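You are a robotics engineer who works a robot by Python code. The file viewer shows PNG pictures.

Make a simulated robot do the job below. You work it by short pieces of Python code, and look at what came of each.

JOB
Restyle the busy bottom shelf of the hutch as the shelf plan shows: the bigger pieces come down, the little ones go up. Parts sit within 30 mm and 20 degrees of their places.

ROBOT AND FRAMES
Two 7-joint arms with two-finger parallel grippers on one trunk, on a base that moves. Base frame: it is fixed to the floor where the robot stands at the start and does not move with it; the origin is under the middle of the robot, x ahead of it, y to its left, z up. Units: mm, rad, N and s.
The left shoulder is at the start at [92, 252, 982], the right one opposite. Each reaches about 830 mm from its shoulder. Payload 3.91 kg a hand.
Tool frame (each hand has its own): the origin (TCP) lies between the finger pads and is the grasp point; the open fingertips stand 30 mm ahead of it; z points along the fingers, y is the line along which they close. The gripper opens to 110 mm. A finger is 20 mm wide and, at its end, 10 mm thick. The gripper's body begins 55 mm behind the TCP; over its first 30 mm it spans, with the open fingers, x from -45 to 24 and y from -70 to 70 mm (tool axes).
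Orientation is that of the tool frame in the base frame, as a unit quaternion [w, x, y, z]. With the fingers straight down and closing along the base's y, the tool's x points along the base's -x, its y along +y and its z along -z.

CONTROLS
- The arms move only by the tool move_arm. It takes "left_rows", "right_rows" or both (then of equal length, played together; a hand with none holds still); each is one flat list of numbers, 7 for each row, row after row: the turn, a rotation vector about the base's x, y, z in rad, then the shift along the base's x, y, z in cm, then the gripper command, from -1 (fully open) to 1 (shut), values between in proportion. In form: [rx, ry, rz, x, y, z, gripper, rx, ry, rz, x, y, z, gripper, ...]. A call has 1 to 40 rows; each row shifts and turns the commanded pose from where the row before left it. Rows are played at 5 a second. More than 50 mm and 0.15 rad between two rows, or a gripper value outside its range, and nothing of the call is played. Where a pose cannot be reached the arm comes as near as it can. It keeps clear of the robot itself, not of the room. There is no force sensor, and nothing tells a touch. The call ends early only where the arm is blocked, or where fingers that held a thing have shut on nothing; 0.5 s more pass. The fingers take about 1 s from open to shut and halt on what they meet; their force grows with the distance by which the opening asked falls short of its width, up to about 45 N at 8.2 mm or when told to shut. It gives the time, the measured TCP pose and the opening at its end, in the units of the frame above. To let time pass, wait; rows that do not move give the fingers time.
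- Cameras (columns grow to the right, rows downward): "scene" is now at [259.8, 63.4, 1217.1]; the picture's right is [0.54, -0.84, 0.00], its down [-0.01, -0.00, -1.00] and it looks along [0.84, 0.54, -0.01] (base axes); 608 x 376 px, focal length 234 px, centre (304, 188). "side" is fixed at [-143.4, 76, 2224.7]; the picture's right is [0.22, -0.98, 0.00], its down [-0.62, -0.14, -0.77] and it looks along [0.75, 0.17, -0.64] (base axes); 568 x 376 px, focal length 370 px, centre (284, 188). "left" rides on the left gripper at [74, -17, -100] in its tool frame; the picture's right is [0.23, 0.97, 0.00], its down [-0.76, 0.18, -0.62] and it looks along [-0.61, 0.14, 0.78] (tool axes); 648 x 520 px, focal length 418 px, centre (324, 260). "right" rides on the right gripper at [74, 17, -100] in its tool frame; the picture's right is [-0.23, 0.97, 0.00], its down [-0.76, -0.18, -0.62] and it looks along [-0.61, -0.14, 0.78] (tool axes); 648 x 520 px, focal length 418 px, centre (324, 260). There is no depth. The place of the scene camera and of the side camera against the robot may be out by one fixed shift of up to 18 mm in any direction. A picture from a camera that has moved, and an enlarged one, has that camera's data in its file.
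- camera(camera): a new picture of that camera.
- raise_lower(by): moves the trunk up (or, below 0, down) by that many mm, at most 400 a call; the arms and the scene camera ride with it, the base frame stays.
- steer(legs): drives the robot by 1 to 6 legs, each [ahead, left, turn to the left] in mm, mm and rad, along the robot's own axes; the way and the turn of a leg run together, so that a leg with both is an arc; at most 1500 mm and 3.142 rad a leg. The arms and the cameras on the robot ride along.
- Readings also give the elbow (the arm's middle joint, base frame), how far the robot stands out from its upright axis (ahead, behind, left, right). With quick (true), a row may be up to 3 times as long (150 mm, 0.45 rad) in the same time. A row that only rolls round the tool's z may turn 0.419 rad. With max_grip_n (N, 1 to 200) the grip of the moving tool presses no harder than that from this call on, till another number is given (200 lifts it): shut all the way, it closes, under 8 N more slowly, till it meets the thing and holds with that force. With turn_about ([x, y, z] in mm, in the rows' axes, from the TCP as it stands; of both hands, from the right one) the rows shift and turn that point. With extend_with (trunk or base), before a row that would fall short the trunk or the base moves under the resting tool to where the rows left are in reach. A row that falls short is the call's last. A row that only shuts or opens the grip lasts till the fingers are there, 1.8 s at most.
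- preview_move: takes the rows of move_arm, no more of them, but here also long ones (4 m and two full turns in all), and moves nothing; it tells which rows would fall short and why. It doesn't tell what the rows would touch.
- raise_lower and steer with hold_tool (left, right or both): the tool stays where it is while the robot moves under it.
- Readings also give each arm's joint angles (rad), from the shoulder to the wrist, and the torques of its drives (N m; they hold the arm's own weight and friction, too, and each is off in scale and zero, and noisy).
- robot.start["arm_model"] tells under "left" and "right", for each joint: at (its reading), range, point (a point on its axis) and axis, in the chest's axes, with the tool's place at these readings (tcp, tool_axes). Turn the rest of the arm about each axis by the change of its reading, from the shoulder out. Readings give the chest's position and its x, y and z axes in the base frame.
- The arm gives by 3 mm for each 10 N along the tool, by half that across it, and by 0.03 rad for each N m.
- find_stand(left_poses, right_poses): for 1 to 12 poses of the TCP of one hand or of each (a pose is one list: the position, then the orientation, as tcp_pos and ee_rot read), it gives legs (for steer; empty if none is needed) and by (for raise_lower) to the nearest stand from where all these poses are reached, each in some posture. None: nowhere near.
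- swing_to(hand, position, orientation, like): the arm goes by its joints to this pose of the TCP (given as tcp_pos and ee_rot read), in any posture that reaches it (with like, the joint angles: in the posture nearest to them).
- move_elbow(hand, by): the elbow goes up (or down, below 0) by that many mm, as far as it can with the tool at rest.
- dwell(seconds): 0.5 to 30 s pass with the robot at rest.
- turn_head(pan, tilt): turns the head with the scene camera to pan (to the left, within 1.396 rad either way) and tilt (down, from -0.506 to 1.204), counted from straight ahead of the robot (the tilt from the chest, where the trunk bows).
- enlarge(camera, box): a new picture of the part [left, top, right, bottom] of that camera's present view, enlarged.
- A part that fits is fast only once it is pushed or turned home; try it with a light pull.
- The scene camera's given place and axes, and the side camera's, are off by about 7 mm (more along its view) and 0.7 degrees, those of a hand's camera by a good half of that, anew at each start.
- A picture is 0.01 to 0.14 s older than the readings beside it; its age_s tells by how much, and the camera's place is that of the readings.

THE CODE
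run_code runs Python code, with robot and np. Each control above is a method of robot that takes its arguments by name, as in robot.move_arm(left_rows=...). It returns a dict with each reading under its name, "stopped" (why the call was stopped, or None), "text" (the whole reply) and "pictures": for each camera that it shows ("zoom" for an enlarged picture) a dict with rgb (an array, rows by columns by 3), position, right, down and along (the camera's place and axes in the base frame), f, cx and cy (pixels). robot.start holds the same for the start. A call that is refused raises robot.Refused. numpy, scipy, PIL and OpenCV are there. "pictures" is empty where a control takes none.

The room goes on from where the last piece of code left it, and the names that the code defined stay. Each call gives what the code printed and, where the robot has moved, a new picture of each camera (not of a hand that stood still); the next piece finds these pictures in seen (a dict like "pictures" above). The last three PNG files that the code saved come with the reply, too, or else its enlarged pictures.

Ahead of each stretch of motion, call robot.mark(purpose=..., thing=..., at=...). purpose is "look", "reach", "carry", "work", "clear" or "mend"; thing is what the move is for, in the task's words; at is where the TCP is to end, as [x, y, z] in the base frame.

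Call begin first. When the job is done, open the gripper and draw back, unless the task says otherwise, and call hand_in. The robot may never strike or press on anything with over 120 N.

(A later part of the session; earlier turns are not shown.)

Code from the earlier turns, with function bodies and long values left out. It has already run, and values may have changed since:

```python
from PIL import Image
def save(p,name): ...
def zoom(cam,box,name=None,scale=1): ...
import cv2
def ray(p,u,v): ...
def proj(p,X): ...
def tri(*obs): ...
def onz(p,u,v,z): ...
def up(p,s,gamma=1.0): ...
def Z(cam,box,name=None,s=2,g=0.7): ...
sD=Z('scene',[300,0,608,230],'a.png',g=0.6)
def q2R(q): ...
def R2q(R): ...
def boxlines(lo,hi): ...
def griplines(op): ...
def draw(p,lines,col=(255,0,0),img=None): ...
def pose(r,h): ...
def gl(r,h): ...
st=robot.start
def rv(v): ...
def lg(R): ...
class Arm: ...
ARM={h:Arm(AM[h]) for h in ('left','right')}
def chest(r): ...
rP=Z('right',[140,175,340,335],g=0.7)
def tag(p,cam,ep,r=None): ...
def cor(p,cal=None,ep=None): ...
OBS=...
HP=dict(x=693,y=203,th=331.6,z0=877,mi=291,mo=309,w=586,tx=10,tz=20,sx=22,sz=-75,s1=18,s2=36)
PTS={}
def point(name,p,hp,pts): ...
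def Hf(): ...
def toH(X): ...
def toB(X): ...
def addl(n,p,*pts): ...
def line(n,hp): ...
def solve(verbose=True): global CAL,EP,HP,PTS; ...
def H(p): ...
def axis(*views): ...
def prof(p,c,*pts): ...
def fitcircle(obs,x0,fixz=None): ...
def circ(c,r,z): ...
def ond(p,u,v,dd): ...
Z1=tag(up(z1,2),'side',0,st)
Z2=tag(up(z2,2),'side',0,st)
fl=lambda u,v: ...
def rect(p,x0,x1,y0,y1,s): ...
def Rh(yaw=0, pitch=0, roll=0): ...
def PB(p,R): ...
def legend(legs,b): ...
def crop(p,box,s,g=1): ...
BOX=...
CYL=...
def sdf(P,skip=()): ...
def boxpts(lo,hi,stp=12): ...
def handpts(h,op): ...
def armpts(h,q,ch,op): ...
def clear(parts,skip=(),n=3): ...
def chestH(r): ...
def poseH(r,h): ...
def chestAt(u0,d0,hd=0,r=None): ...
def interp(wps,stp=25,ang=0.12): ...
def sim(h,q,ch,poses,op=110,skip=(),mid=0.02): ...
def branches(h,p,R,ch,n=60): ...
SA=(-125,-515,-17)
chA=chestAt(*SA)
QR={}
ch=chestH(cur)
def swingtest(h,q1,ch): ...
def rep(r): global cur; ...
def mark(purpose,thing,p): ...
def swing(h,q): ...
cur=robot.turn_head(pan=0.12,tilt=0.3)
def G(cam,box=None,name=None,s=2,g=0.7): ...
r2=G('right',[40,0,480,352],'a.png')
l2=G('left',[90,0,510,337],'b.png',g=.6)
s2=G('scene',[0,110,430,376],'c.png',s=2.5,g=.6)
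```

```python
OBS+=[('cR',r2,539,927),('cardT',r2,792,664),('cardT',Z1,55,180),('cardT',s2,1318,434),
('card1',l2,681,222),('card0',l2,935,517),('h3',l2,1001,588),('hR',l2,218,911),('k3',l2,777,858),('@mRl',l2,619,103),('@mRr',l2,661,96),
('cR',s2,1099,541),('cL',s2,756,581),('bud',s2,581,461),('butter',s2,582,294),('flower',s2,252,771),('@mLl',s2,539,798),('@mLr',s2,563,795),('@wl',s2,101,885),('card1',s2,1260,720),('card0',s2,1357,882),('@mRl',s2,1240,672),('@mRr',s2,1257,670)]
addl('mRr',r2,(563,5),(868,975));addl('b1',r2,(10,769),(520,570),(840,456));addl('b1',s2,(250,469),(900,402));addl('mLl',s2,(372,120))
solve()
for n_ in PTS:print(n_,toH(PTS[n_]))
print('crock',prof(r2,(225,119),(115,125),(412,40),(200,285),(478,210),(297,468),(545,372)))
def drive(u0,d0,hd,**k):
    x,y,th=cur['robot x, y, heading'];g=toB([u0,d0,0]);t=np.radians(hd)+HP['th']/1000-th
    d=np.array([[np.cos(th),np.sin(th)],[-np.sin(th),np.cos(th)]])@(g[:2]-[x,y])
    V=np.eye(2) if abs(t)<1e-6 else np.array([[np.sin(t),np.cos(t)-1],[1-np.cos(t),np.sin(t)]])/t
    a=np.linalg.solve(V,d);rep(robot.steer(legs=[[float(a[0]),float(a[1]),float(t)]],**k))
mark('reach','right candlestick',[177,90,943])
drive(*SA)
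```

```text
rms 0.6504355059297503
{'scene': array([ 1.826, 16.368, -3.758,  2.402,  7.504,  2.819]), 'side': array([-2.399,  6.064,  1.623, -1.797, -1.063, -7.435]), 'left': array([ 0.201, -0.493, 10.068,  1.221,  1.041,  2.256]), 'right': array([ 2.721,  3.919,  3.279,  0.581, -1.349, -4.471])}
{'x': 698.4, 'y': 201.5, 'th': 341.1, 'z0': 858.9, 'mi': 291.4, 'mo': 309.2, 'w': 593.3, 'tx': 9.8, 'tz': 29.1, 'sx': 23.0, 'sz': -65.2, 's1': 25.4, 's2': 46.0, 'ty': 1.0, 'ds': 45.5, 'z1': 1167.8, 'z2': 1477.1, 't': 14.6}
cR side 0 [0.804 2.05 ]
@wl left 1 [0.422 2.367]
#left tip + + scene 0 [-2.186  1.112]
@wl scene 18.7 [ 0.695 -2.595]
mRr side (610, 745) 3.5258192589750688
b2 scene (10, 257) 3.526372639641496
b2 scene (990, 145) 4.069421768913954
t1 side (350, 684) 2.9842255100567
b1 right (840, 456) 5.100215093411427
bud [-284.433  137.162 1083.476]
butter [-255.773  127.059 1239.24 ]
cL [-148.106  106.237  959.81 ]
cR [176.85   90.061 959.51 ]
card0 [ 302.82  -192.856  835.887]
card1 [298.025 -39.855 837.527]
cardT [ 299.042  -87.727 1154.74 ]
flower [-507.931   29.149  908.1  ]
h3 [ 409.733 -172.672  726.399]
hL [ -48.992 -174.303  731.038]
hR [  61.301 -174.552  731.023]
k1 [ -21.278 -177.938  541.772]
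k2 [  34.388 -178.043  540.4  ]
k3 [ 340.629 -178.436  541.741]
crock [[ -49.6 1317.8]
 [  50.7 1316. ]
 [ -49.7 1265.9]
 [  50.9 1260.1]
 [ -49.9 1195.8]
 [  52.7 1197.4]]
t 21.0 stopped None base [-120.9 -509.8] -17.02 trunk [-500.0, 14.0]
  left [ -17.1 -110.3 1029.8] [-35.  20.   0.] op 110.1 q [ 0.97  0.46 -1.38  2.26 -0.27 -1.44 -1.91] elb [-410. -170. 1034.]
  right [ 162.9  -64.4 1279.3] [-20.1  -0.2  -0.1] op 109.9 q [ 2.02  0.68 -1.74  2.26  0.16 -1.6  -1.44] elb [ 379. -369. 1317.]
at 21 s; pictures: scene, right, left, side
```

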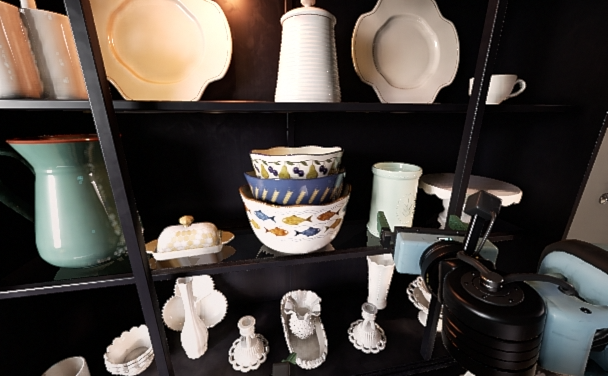

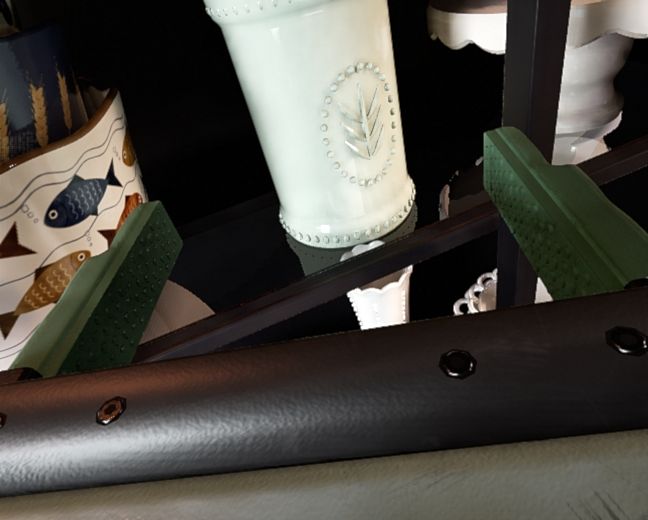

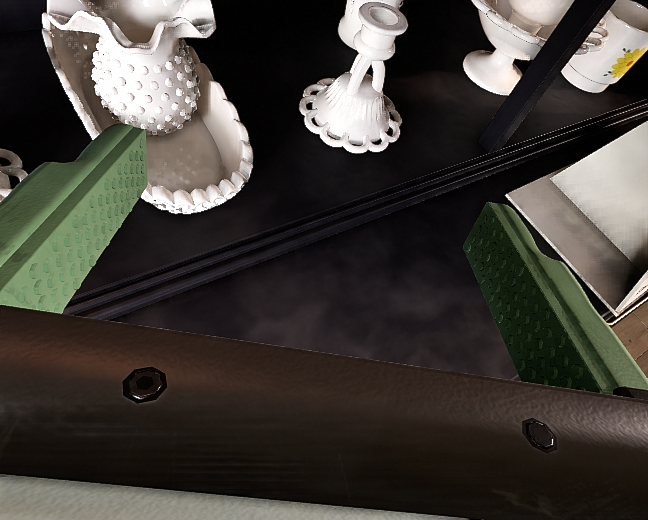

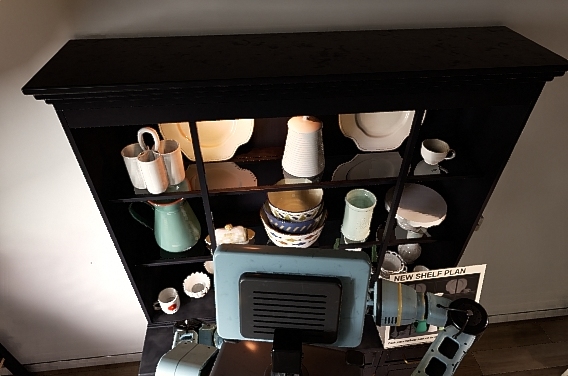

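```python
l3=G('left',[30,0,530,400],'a.png',g=.7);r3=G('right',[170,0,590,337],'b.png',g=.7);s3P=G('scene',[0,125,200,250],'c.png',s=2.5,g=.55)
```

```text
at 21 s; pictures: a.png, b.png, c.png
```

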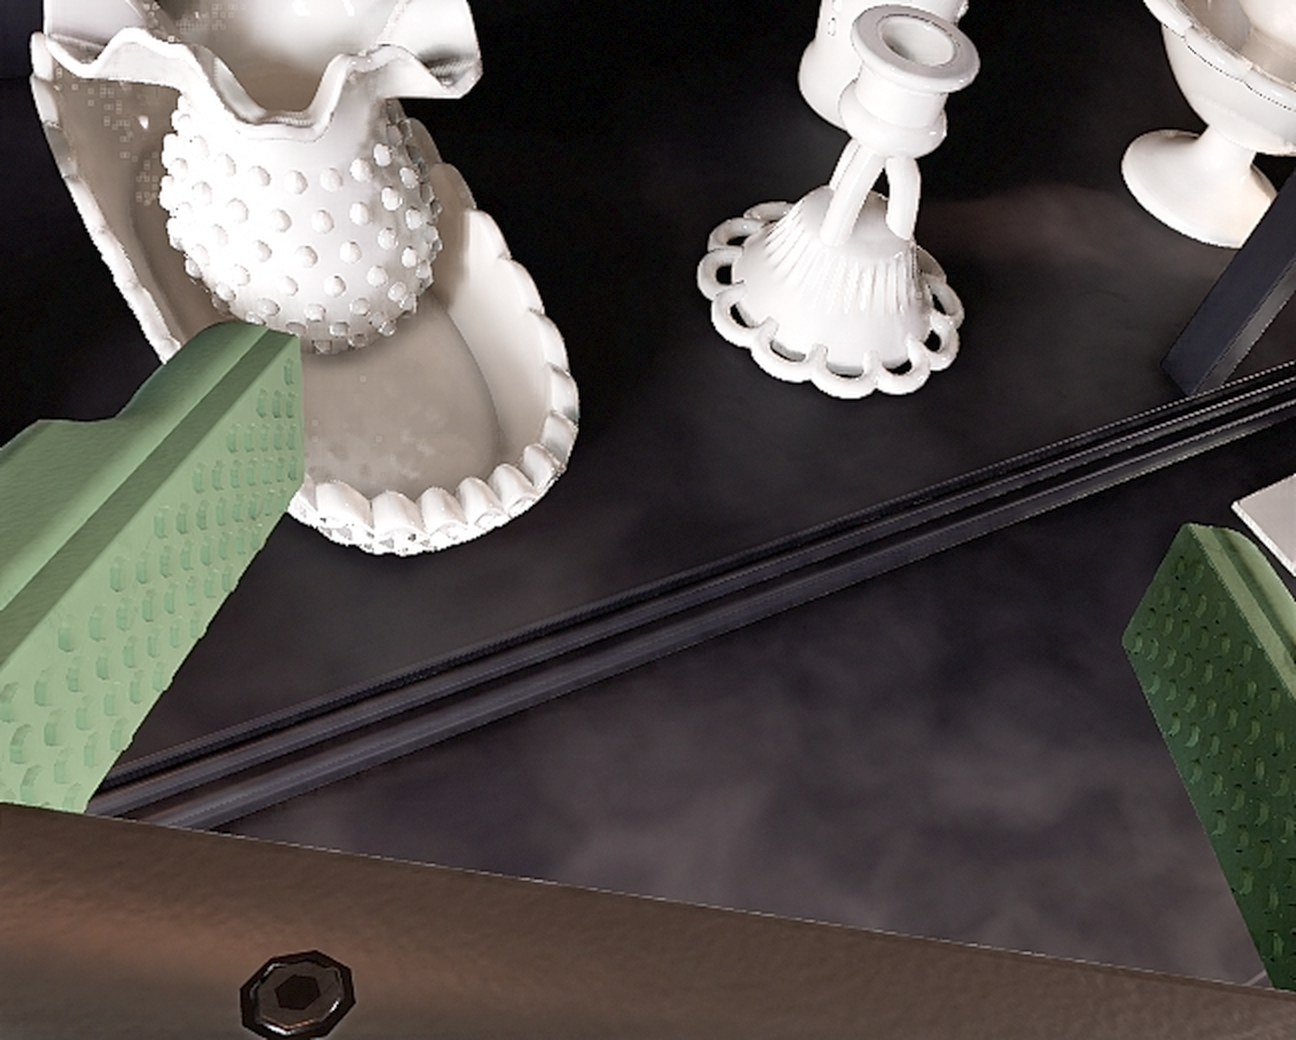

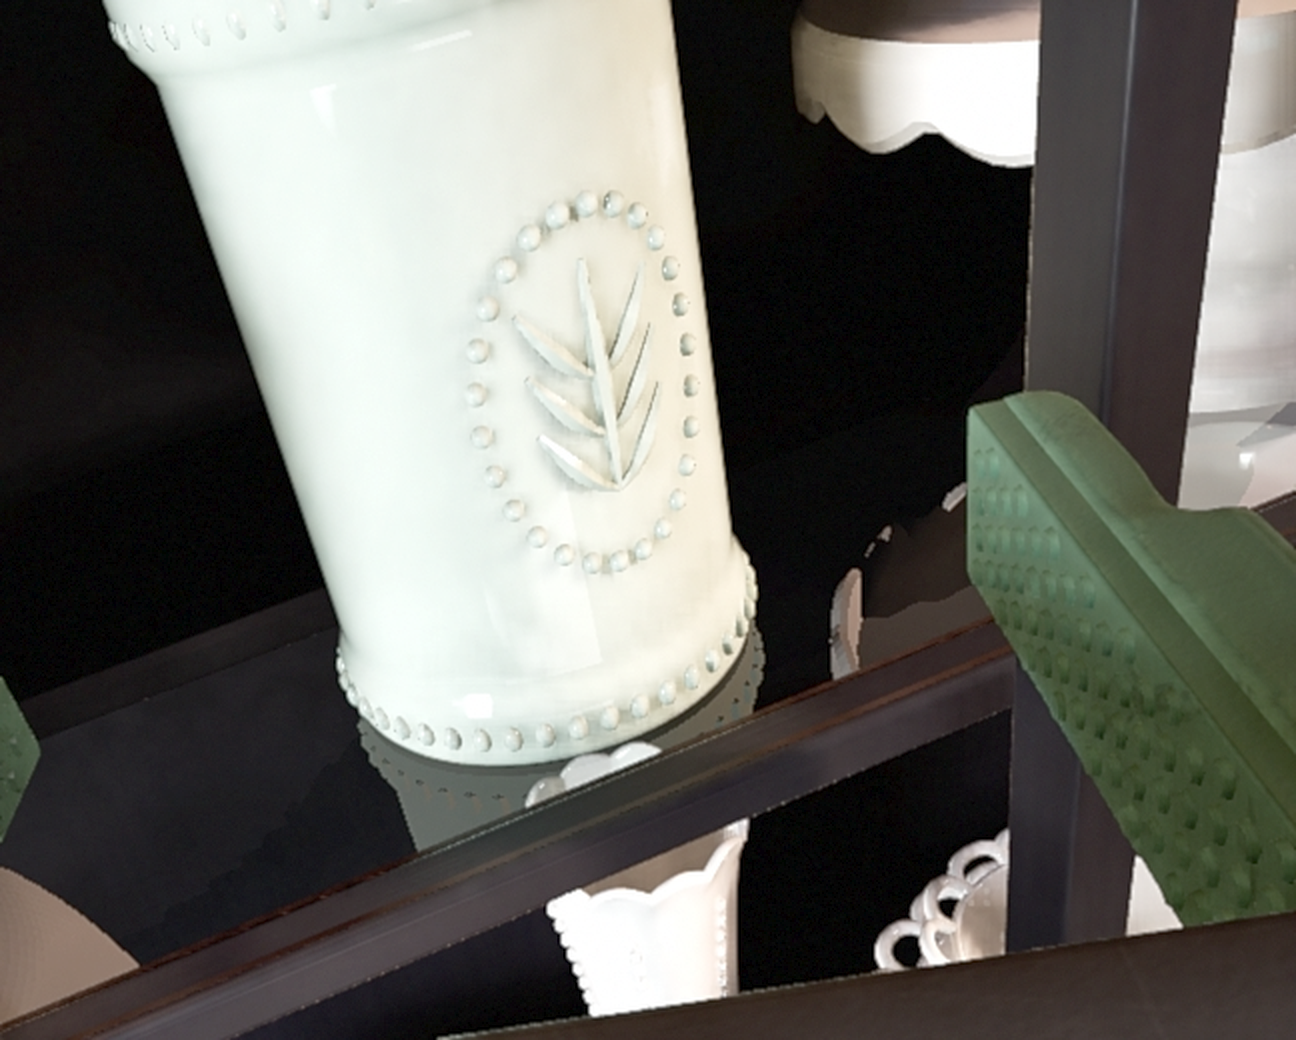

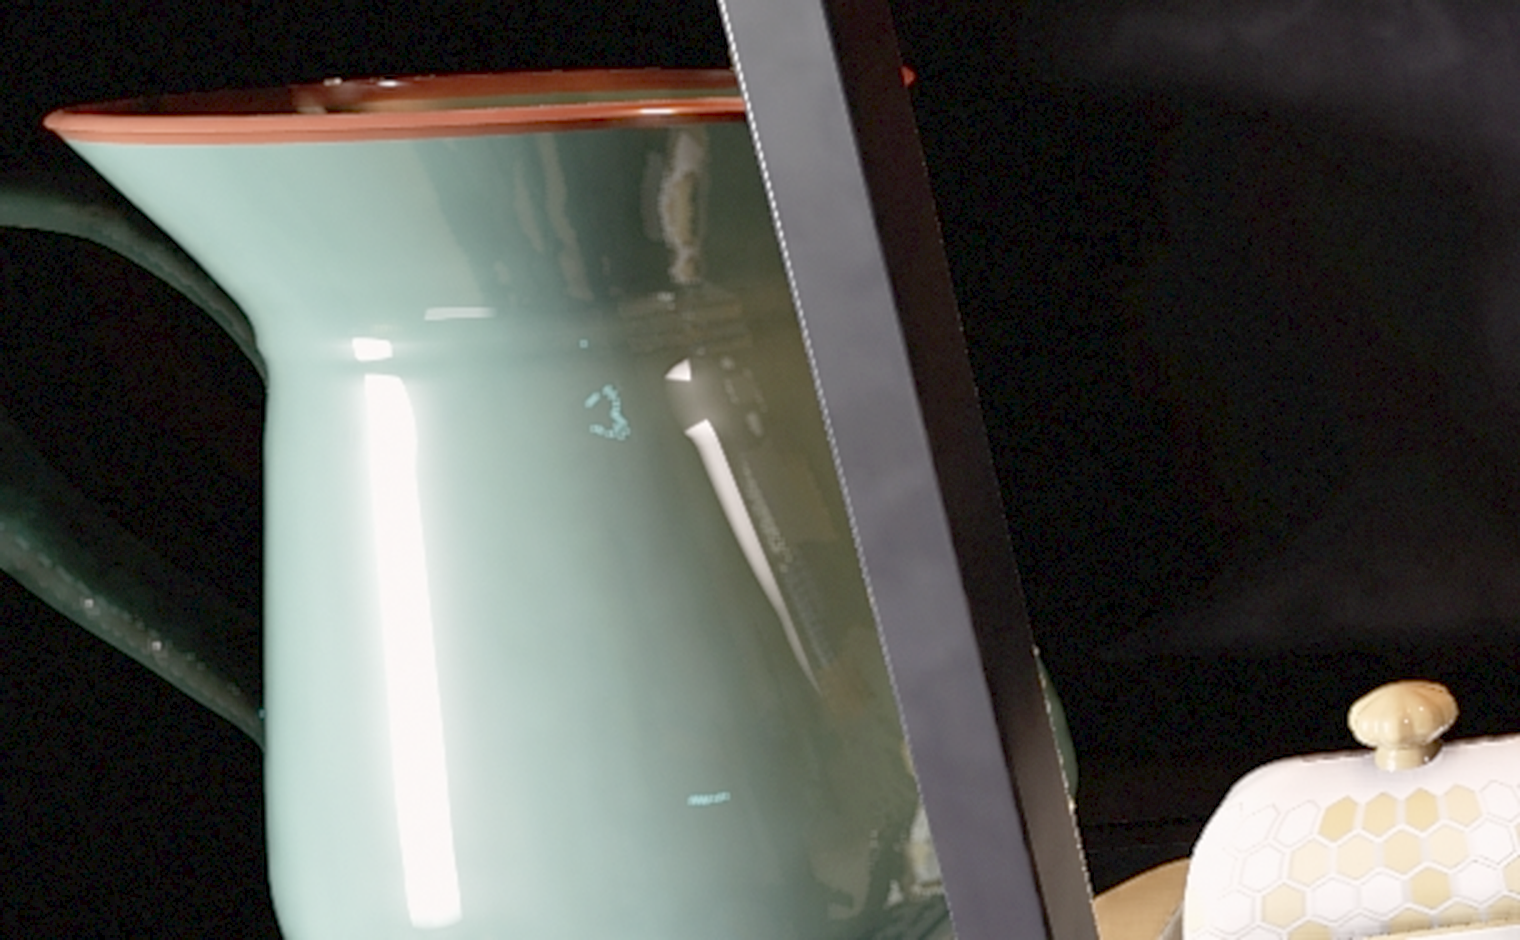

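```python
for n_,p,u,v in [('cR',l3,915,41),('@mRl',l3,1188,398),('card1',l3,1232,504),('butter',s3P,1403,711)]:
    X=point(n_,p,HP,PTS);o,d=ray(cor(p),u,v);print(n_,proj(cor(p),X),(u,v),toH(o+d*((X-o)@d))-toH(X))
print('crock',prof(r3,(225,119),(160,95),(672,20),(250,345),(705,330),(335,590),(730,520)))
print(tri((H(r3),620,489),(H(r2),417,359)),tri((H(r3),583,259),(H(r2),358,221)),tri((H(r3),583,259),(H(sD),822,490)))
OBS+=[('cR',l3,915,41),('@mRl',l3,1188,398),('card1',l3,1232,504),('butter',s3P,1403,711),('e1',r3,620,489),('e1',r2,417,359),('e2',r3,583,259),('e2',r2,358,221)]
addl('mRr',r3,(1236,10),(1181,505),(1127,932));addl('b1',r3,(585,890),(745,820));addl('mLl',s3P,(747,105),(955,935))
import inspect
solve()
for n_ in PTS:print(n_,toH(PTS[n_]))
print('crock',prof(r3,(225,119),(160,95),(672,20),(250,345),(705,330),(335,590),(730,520)))
print(prof(s3P,(-443,143),(42,123),(150,218),(220,285),(254,322),(262,355),(269,385),(265,450),(265,700),(271,880),(1078,765),(1040,660),(916,75)))
```

```text
cR [923.481  44.355] (915, 41) [-1.918  1.956  0.08 ]
@mRl [1188.184  403.85 ] (1188, 398) [0.361 1.698 1.467]
card1 [1233.574  508.181] (1232, 504) [0.068 1.635 0.731]
butter [1399.277  711.693] (1403, 711) [0.881 0.297 0.031]
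crock [[ -51.5 1314.3]
 [  49.6 1303.4]
 [ -50.4 1264.3]
 [  48.9 1242.8]
 [ -49.8 1202.3]
 [  49.6 1195.7]]
(array([ 233.598,   70.771, 1228.597]), [1.0, 1.0]) (array([ 234.448,   72.379, 1274.904]), [0.8, 0.8]) (array([ 236.196,   73.976, 1273.215]), [1.3, 1.3])
rms 0.6607726125213499
{'scene': array([ 1.353, 17.666, -3.36 ,  3.098,  7.521,  2.544]), 'side': array([-1.952,  7.991,  2.584, -0.835, -1.51 , -7.666]), 'left': array([ 0.268, -1.116, 10.811, -0.56 ,  0.393,  2.845]), 'right': array([ 2.669,  3.376,  3.957,  0.449, -0.641, -4.2  ])}
{'x': 698.9, 'y': 201.7, 'th': 341.6, 'z0': 858.3, 'mi': 291.5, 'mo': 309.2, 'w': 593.1, 'tx': 9.8, 'tz': 29.8, 'sx': 22.9, 'sz': -64.3, 's1': 25.4, 's2': 46.0, 'ty': 0.9, 'ds': 44.9, 'z1': 1166.9, 'z2': 1476.1, 't': 14.6}
cL left 1 [2.283 0.904]
#left tip + + scene 0 [-2.329  1.2  ]
@wl scene 18.7 [ 0.524 -2.67 ]
mRr side (610, 745) 3.4894397286523464
b2 scene (10, 257) 3.7077922841942494
b2 scene (990, 145) 4.155195165981509
t1 side (350, 684) 2.6785646876727327
b1 right (840, 456) 5.096094215896738
bud [-284.356  136.885 1082.682]
butter [-255.654  126.793 1238.31 ]
cL [-148.139  107.249  957.877]
cR [176.966  92.142 957.226]
card0 [ 302.547 -193.13   835.463]
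card1 [298.094 -39.727 836.647]
cardT [ 298.955  -88.041 1153.919]
e1 [ 234.255   71.119 1228.254]
e2 [ 235.031   72.125 1274.817]
flower [-508.017   29.464  907.089]
h3 [ 409.571 -172.794  725.649]
hL [ -49.102 -174.419  730.745]
hR [  61.143 -174.624  730.733]
k1 [ -21.526 -177.776  541.183]
k2 [  34.138 -177.926  539.855]
k3 [ 340.287 -178.499  541.147]
crock [[ -50.4 1314.9]
 [  50.4 1304.2]
 [ -49.3 1265. ]
 [  49.8 1243.6]
 [ -48.7 1203. ]
 [  50.5 1196.7]]
[[ -72.4 1412.6]
 [ -62.2 1390.6]
 [ -55.5 1374.3]
 [ -52.4 1365. ]
 [ -52.9 1357.2]
 [ -53.4 1350.1]
 [ -57.5 1335.1]
 [ -71.1 1276. ]
 [ -80.3 1231.9]
 [  83.8 1205.7]
 [  80.3 1241.6]
 [  82.1 1414.6]]
at 21 s; pictures: none, as the robot has not moved
```

```python
Z0,Z1_,Z2_=858.3,1166.9,1476.1
for k,(lo,hi) in BOX.items():BOX[k]=(list(np.array(lo)-[0,0,4.5]),list(np.array(hi)-[0,0,4.5]))
for k,(u,d,pr) in CYL.items():CYL[k]=(u,d,[(z-4.7,r_) for z,r_ in pr])
def path(start,wps,blend=30):
    # wps: (position, rotation, opening, mm per row); corners rounded, eased at both ends
    P=[np.array(start[0],float)];Rs=[start[1]];O=[start[2]];V=[]
    for p,R,o,v in wps:P.append(np.array(p,float));Rs.append(R);O.append(o);V.append(v)
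    L=[max(np.linalg.norm(P[i+1]-P[i]),np.linalg.norm(lg(Rs[i+1]@Rs[i].T))*335,1e-3) for i in range(len(V))];S=np.r_[0,np.cumsum(L)]
    X=np.array([np.r_[P[i],lg(Rs[i]@Rs[0].T),O[i]] for i in range(len(P))])
    def at(s):
        i=min(np.searchsorted(S,s,'right')-1,len(L)-1);x=X[i]+(X[i+1]-X[i])*(s-S[i])/L[i]
        for j in range(1,len(L)):
            b=min(blend,L[j-1]/2,L[j]/2)
            if abs(s-S[j])<b:
                a=X[j]+(X[j-1]-X[j])*b/L[j-1];c=X[j]+(X[j+1]-X[j])*b/L[j];t=(s-S[j]+b)/(2*b);x=(1-t)**2*a+2*t*(1-t)*X[j]+t*t*c
        return x
    ss=np.linspace(0,S[-1],600);ds=ss[1];v=np.array([V[min(np.searchsorted(S,s,'right')-1,len(L)-1)] for s in ss],float);v[0]=min(v[0],3);v[-1]=min(v[-1],2);acc=9
    for i in range(1,600):v[i]=min(v[i],np.sqrt(v[i-1]**2+2*acc*ds))
    for i in range(598,-1,-1):v[i]=min(v[i],np.sqrt(v[i+1]**2+2*acc*ds))
    T=np.r_[0,np.cumsum(2*ds/(v[1:]+v[:-1]))];n=int(np.ceil(T[-1]))
    xs=[at(np.interp(T[-1]*k/n,T,ss)) for k in range(1,n+1)]
    return [(x[:3],rv(x[3:6])@Rs[0],x[6]) for x in xs]
OP={'left':110,'right':110}
def now(h):return poseH(cur,h)+(OP[h],)
def rows(h,poses):
    p,R=poseH(cur,h);B=Hf()[1];out=[]
    for p1,R1,o in poses:
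        out+=list(B@lg(R1@R.T))+list(B@(p1-p)/10)+[float(np.clip(1-o/55,-1,1))];p,R=p1,R1
    return [float(x) for x in out]
def objpts(name,c=None):
    u,d,pr=CYL[name];pr=np.array(pr,float);zs=np.unique(np.r_[pr[:,0],np.arange(pr[0,0],pr[-1,0],15)])
    return np.vstack([circ((u,d),np.interp(z,pr[:,0],pr[:,1]),z)[::3] for z in zs])
HELD={}
def check(h,poses,skip=(),op=None,ch=None,q=None):
    q=np.array(cur[h+'_joint angles']) if q is None else q;ch=chestH(cur) if ch is None else ch;worst={};mm=np.full(7,9.);em=0
    for i,(p,R,o) in enumerate(poses):
        q,e=ARM[h].ik(p,R,ch,q,mid=0.02,it=30);em=max(em,e);mm=np.minimum(mm,ARM[h].margin(q));parts=armpts(h,q,ch,o if op is None else op)
        if h in HELD:parts['load']=(HELD[h]@R.T+p,0)
        for k,v in clear(parts,skip).items():
            if k not in worst or v[0]<worst[k][0]:worst[k]=v+(i,)
    print(h,len(poses),'rows; ik',round(em,4),'margins',mm.round(2),'\n  ',sorted([(v[0],k,v[1],v[2]) for k,v in worst.items()])[:6]);return q
def go(left=None,right=None,preview=False,**k):
    seq={h:list(s) for h,s in(('left',left),('right',right)) if s};n=max(len(s) for s in seq.values())
    for h in seq:seq[h]+=[seq[h][-1]]*(n-len(seq[h]))
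    assert n<=40,n
    a={h+'_rows':rows(h,s) for h,s in seq.items()}
    if preview:print(robot.preview_move(**a)['text']);return
    r=robot.move_arm(**a,**k)
    for h in seq:OP[h]=seq[h][-1][2]
    rep(r);return r['stopped'] is None
def grip(h,op,**k):
    p,R=poseH(cur,h);return go(**{h:[(p,R,op)]},**k)
Rc=Rh(-35,20);gc=np.array([177,92,937.])
pl=path(now('left'),[(gc-75*Rc[:,2],Rc,72,40),(gc,Rc,72,18)])
check('left',pl);go(left=pl,preview=True)
mark('reach','right candlestick',gc);go(left=pl)
def cyl_lines(name):
    u,d,pr=CYL[name];return [circ((u,d),r_,z) for z,r_ in pr]
def over(p,lines,name):Image.fromarray(draw(H(p),lines)).save(name)
l4=G('left',None,'a.png')
```

```text
left 14 rows; ik 0.0 margins [1.75 0.23 1.15 0.28 2.6  0.59 1.1 ] 
   [(15.0, 'cR', 'finger', 13), (34.0, 'dish', 'body', 10), (57.3, 'bottom', 'body', 13), (60.1, 'vase', 'finger', 6), (64.7, 'mid', 'cam', 10), (78.1, 'tall', 'finger', 13)]
every row is in reach
t 24.2 stopped None base [-121.3 -510. ] -17.05 trunk [-500.0, 14.0]
  left [176.3  91.3 938.2] [-34.6  19.9   0.2] op 72.1 q [ 1.19 -0.18 -1.33  0.74 -0.29 -0.59 -1.74] elb [-196. -184. 1079.]
  right [ 162.9  -65.5 1279.6] [-19.9  -0.1   0. ] op 109.9 q [ 2.02  0.68 -1.74  2.26  0.16 -1.6  -1.44] elb [ 379. -370. 1317.]
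["left joints allow a turn about the tool's z of: [2.094, -1.222]"]
at 24 s; pictures: scene, right, left, side, a.png
```

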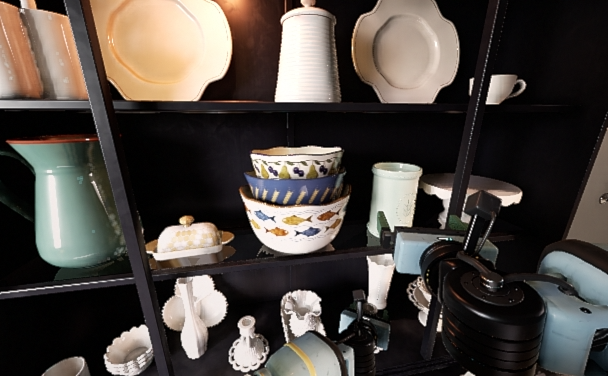

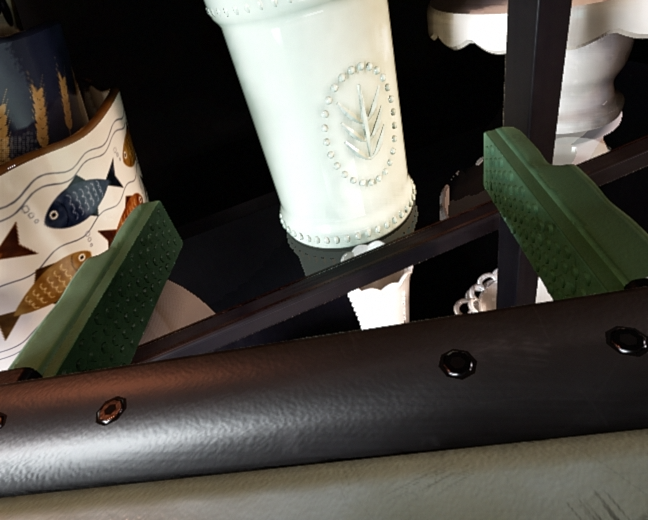

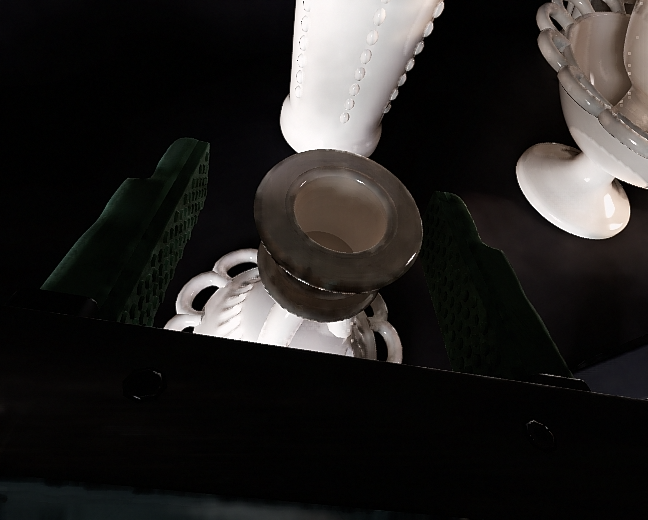

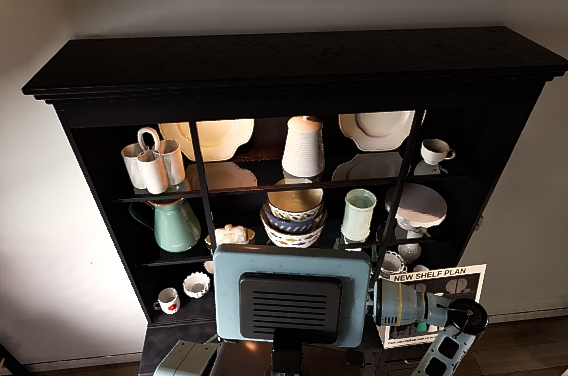

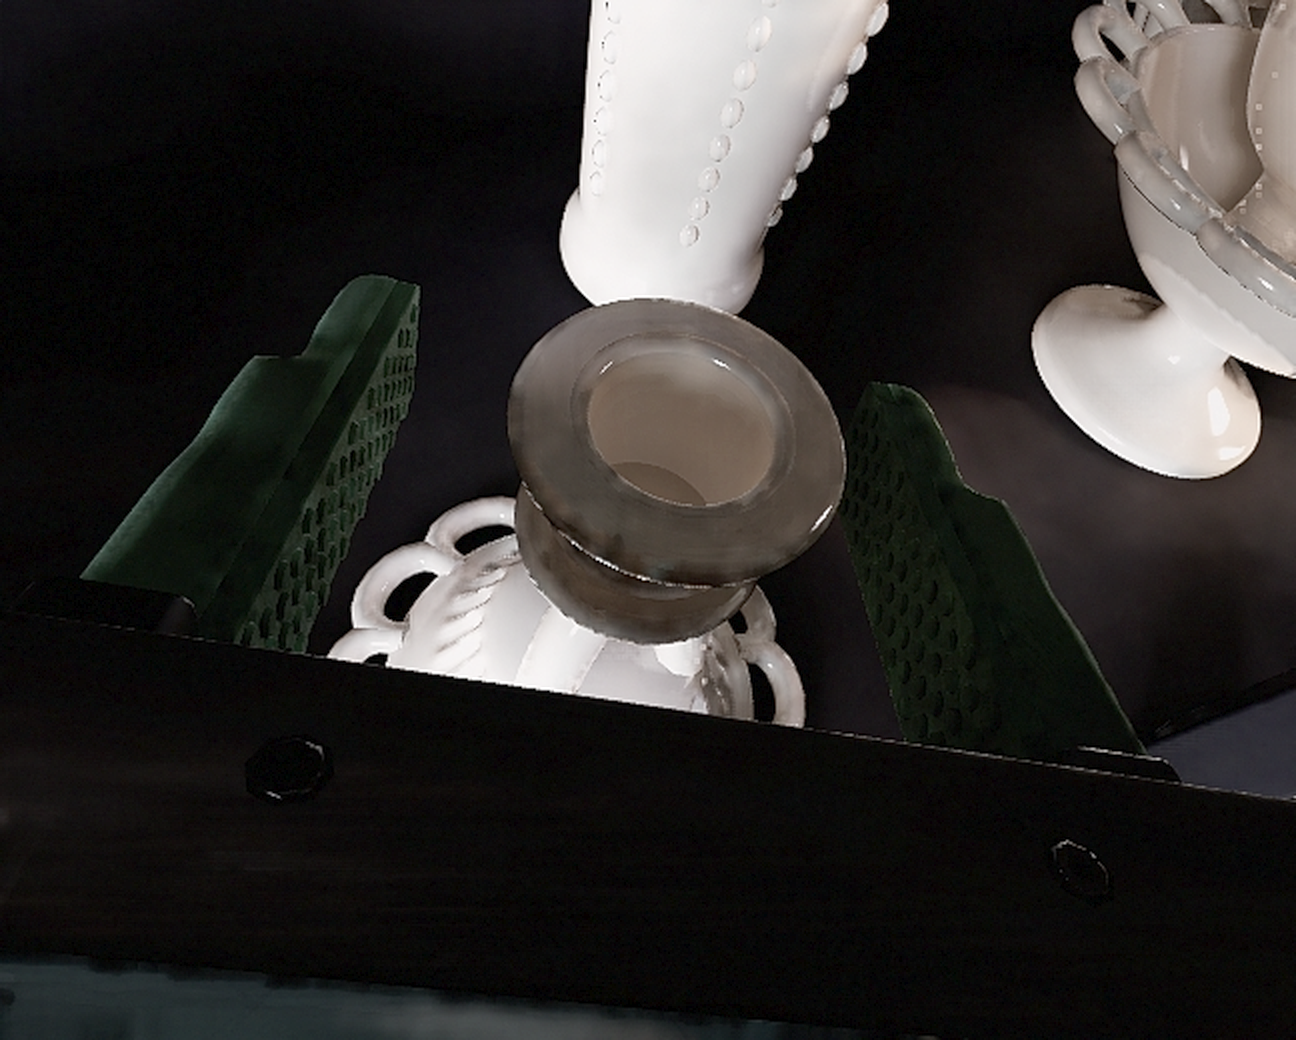

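```python
lip=[(507,415),(560,322),(655,298),(760,330),(845,460),(800,560),(700,588),(590,556)]
print(fitcircle([(l4,lip)],[177,92,21.5],956))
grip('left',0,max_grip_n=25)
gL=poseH(cur,'left');HELD['left']=(objpts('cR')-gL[0])@gL[1];CR=CYL.pop('cR')
pl=path(now('left'),[(gc+[-3,-5,40],Rc,0,25),([115,-30,1030],Rc,0,35),([-185,-15,1050],Rh(-20,20),0,42)])
Rk=Rh(-15);gk=np.array([225,119,1272.])-6*Rk[:,2]
pr=path(now('right'),[(gk-110*Rk[:,2],Rk,110,25),(gk-62*Rk[:,2],Rk,110,20)])
check('left',pl,op=40);check('right',pr)
assert 30<cur['left_opening']<45
mark('carry','right candlestick',[-185,-15,1050]);go(left=pl,right=[now('right')]*(len(pl)-len(pr))+pr)
r4=G('right',None,'a.png')
```

```text
(array([177.9,  91.7,  21.1]), np.float64(0.4))
t 26.2 stopped None base [-121.3 -510. ] -17.05 trunk [-500.0, 14.0]
  left [176.7  91.6 938.1] [-34.9  19.9   0.3] op 34.0 q [ 1.19 -0.18 -1.33  0.74 -0.29 -0.6  -1.74] elb [-196. -184. 1079.]
  right [ 163.1  -65.4 1279.5] [-20.1  -0.2   0. ] op 109.9 q [ 2.02  0.68 -1.74  2.26  0.16 -1.6  -1.44] elb [ 379. -370. 1317.]
["left joints allow a turn about the tool's z of: [2.094, -1.222]"]
left 17 rows; ik 0.0 margins [1.73 0.24 1.14 0.14 2.6  0.63 1.18] 
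   [(6.2, 'bottom', 'load', 0), (30.6, 'counter', 'load', 0), (32.7, 'mid', 'cam', 3), (40.5, 'dish', 'body', 0), (49.4, 'cL', 'load', 14), (54.2, 'vase', 'load', 9)]
right 8 rows; ik 0.0 margins [1.   1.04 0.87 0.28 2.73 0.44 1.34] 
   [(18.2, 'crock', 'finger', 7), (20.5, 'mullR', 'finger', 7), (42.7, 'bowls', 'finger', 7), (69.3, 'mid', 'body', 7), (76.8, 'cake', 'finger', 7), (77.6, 'card4', 'fore', 7)]
t 30.1 stopped None base [-121.3 -510. ] -17.05 trunk [-500.0, 14.0]
  left [-185.6  -14.9 1050.2] [-20.4  19.9  -0.4] op 34.0 q [ 0.94  0.95 -1.18  2.37 -0.14 -1.3  -1.78] elb [-556. -196. 1098.]
  right [ 208.1   53.8 1273.3] [-14.9   0.1  -0.2] op 109.9 q [ 1.95  0.63 -1.76  1.8   0.09 -1.11 -1.46] elb [ 368. -355. 1301.]
["left joints allow a turn about the tool's z of: [2.094, -3.84]", "right joints allow a turn about the tool's z of: [5.061, -2.269]"]
at 30 s; pictures: scene, right, left, side, a.png
```

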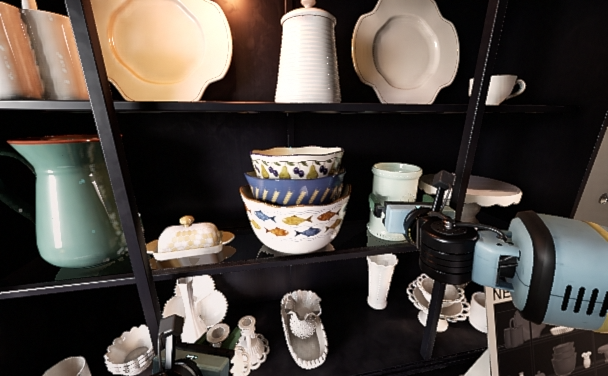

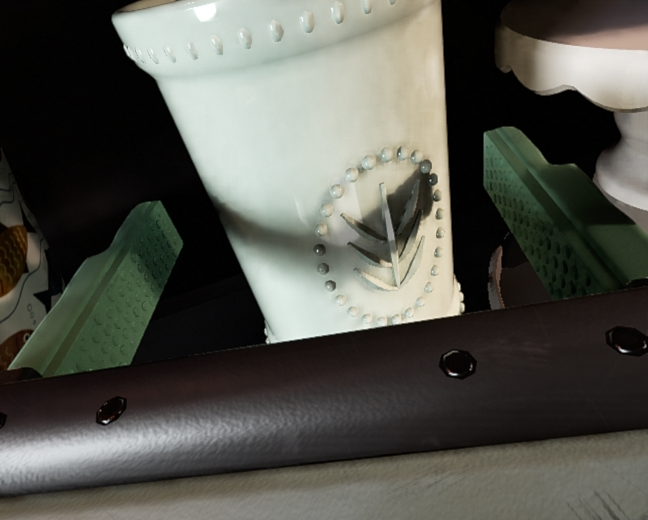

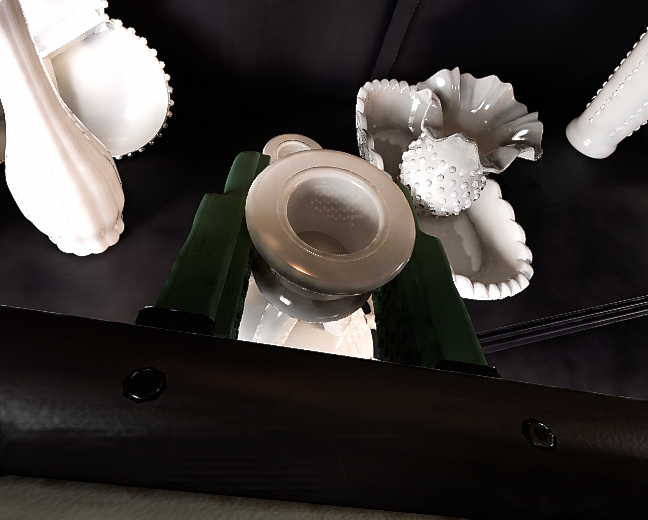

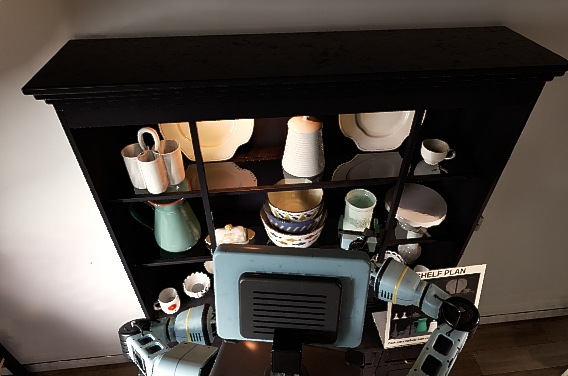

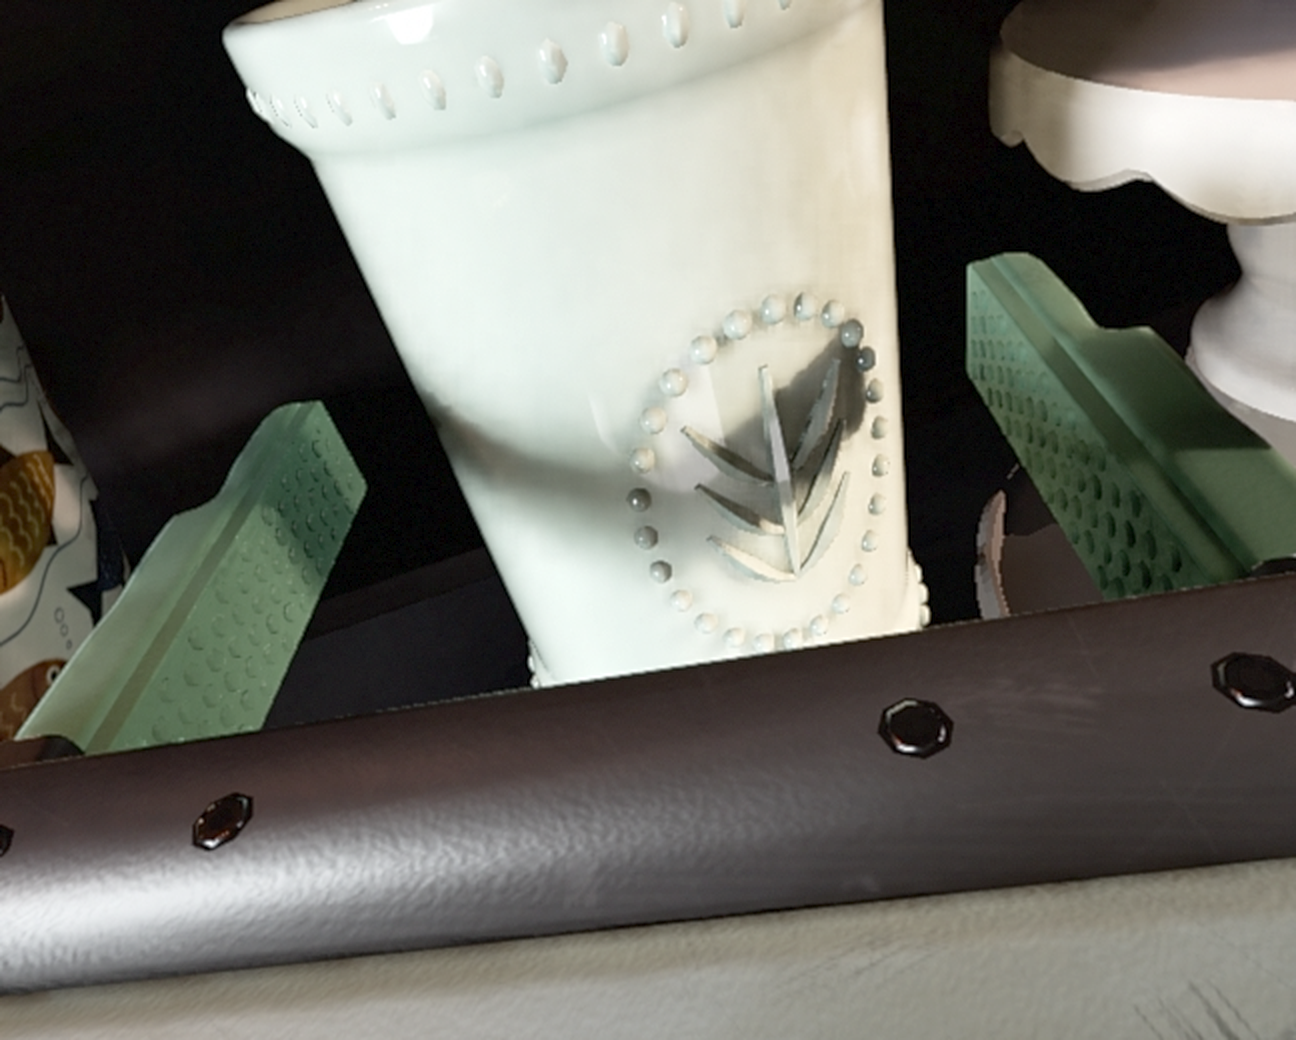

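```python
print('crock',prof(r4,(225,119),(320,180),(888,100),(412,385),(896,280),(500,575),(905,500)))
print('back rail',onz(H(r3),325,593,Z1_),onz(H(r3),330,612,Z1_),onz(H(r4),485,549,Z1_),onz(H(r2),1108,176,Z1_),onz(H(r2),1275,222,Z1_))
l5=G('left',[0,0,648,330],'c.png',g=.45)
cp=[tri((H(Z2),*a),(H(rP),*fl(*b))) for a,b in [((161,286),(516,266)),((259,273),(646,198)),((387,277),(812,153)),((609,372),(1086,207)),((154,407),(542,474)),((319,548),(779,601)),((535,345),(1000,198))]]
P=np.array([c[0] for c in cp]+[toH(PTS['cardT'])]);c0=P.mean(0);n=np.linalg.svd(P-c0)[2][2];n*=np.sign(-n[1]);n[0]=0.015;n/=np.linalg.norm(n);print(n)
ex=np.cross([0,0,1],n);ex/=np.linalg.norm(ex);ey=np.cross(ex,n)
def grid(a,stp=50):
    a=a.copy()
    for y in range(0,a.shape[0],stp):
        for x in range(0,a.shape[1],stp):cv2.circle(a,(x,y),1,(255,0,0),-1)
    return a
Image.fromarray(grid(rect(Z2,0,190,-30,100,8))).save('a.png')
Image.fromarray(grid(rect(Z2,-80,140,-100,20,8))).save('b.png')
```

```text
crock [[ -49.8 1311.3]
 [  52.1 1299.7]
 [ -50.2 1271. ]
 [  52.  1266.9]
 [ -50.1 1218.5]
 [  51.6 1211.6]]
back rail [ 181.18   196.559 1166.9  ] [ 179.497  183.731 1166.9  ] [ 161.49   195.265 1166.9  ] [ 587.248  200.876 1166.9  ] [ 584.194   64.65  1166.9  ]
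[ 0.015 -0.942  0.334]
at 30 s; pictures: c.png, a.png, b.png
```

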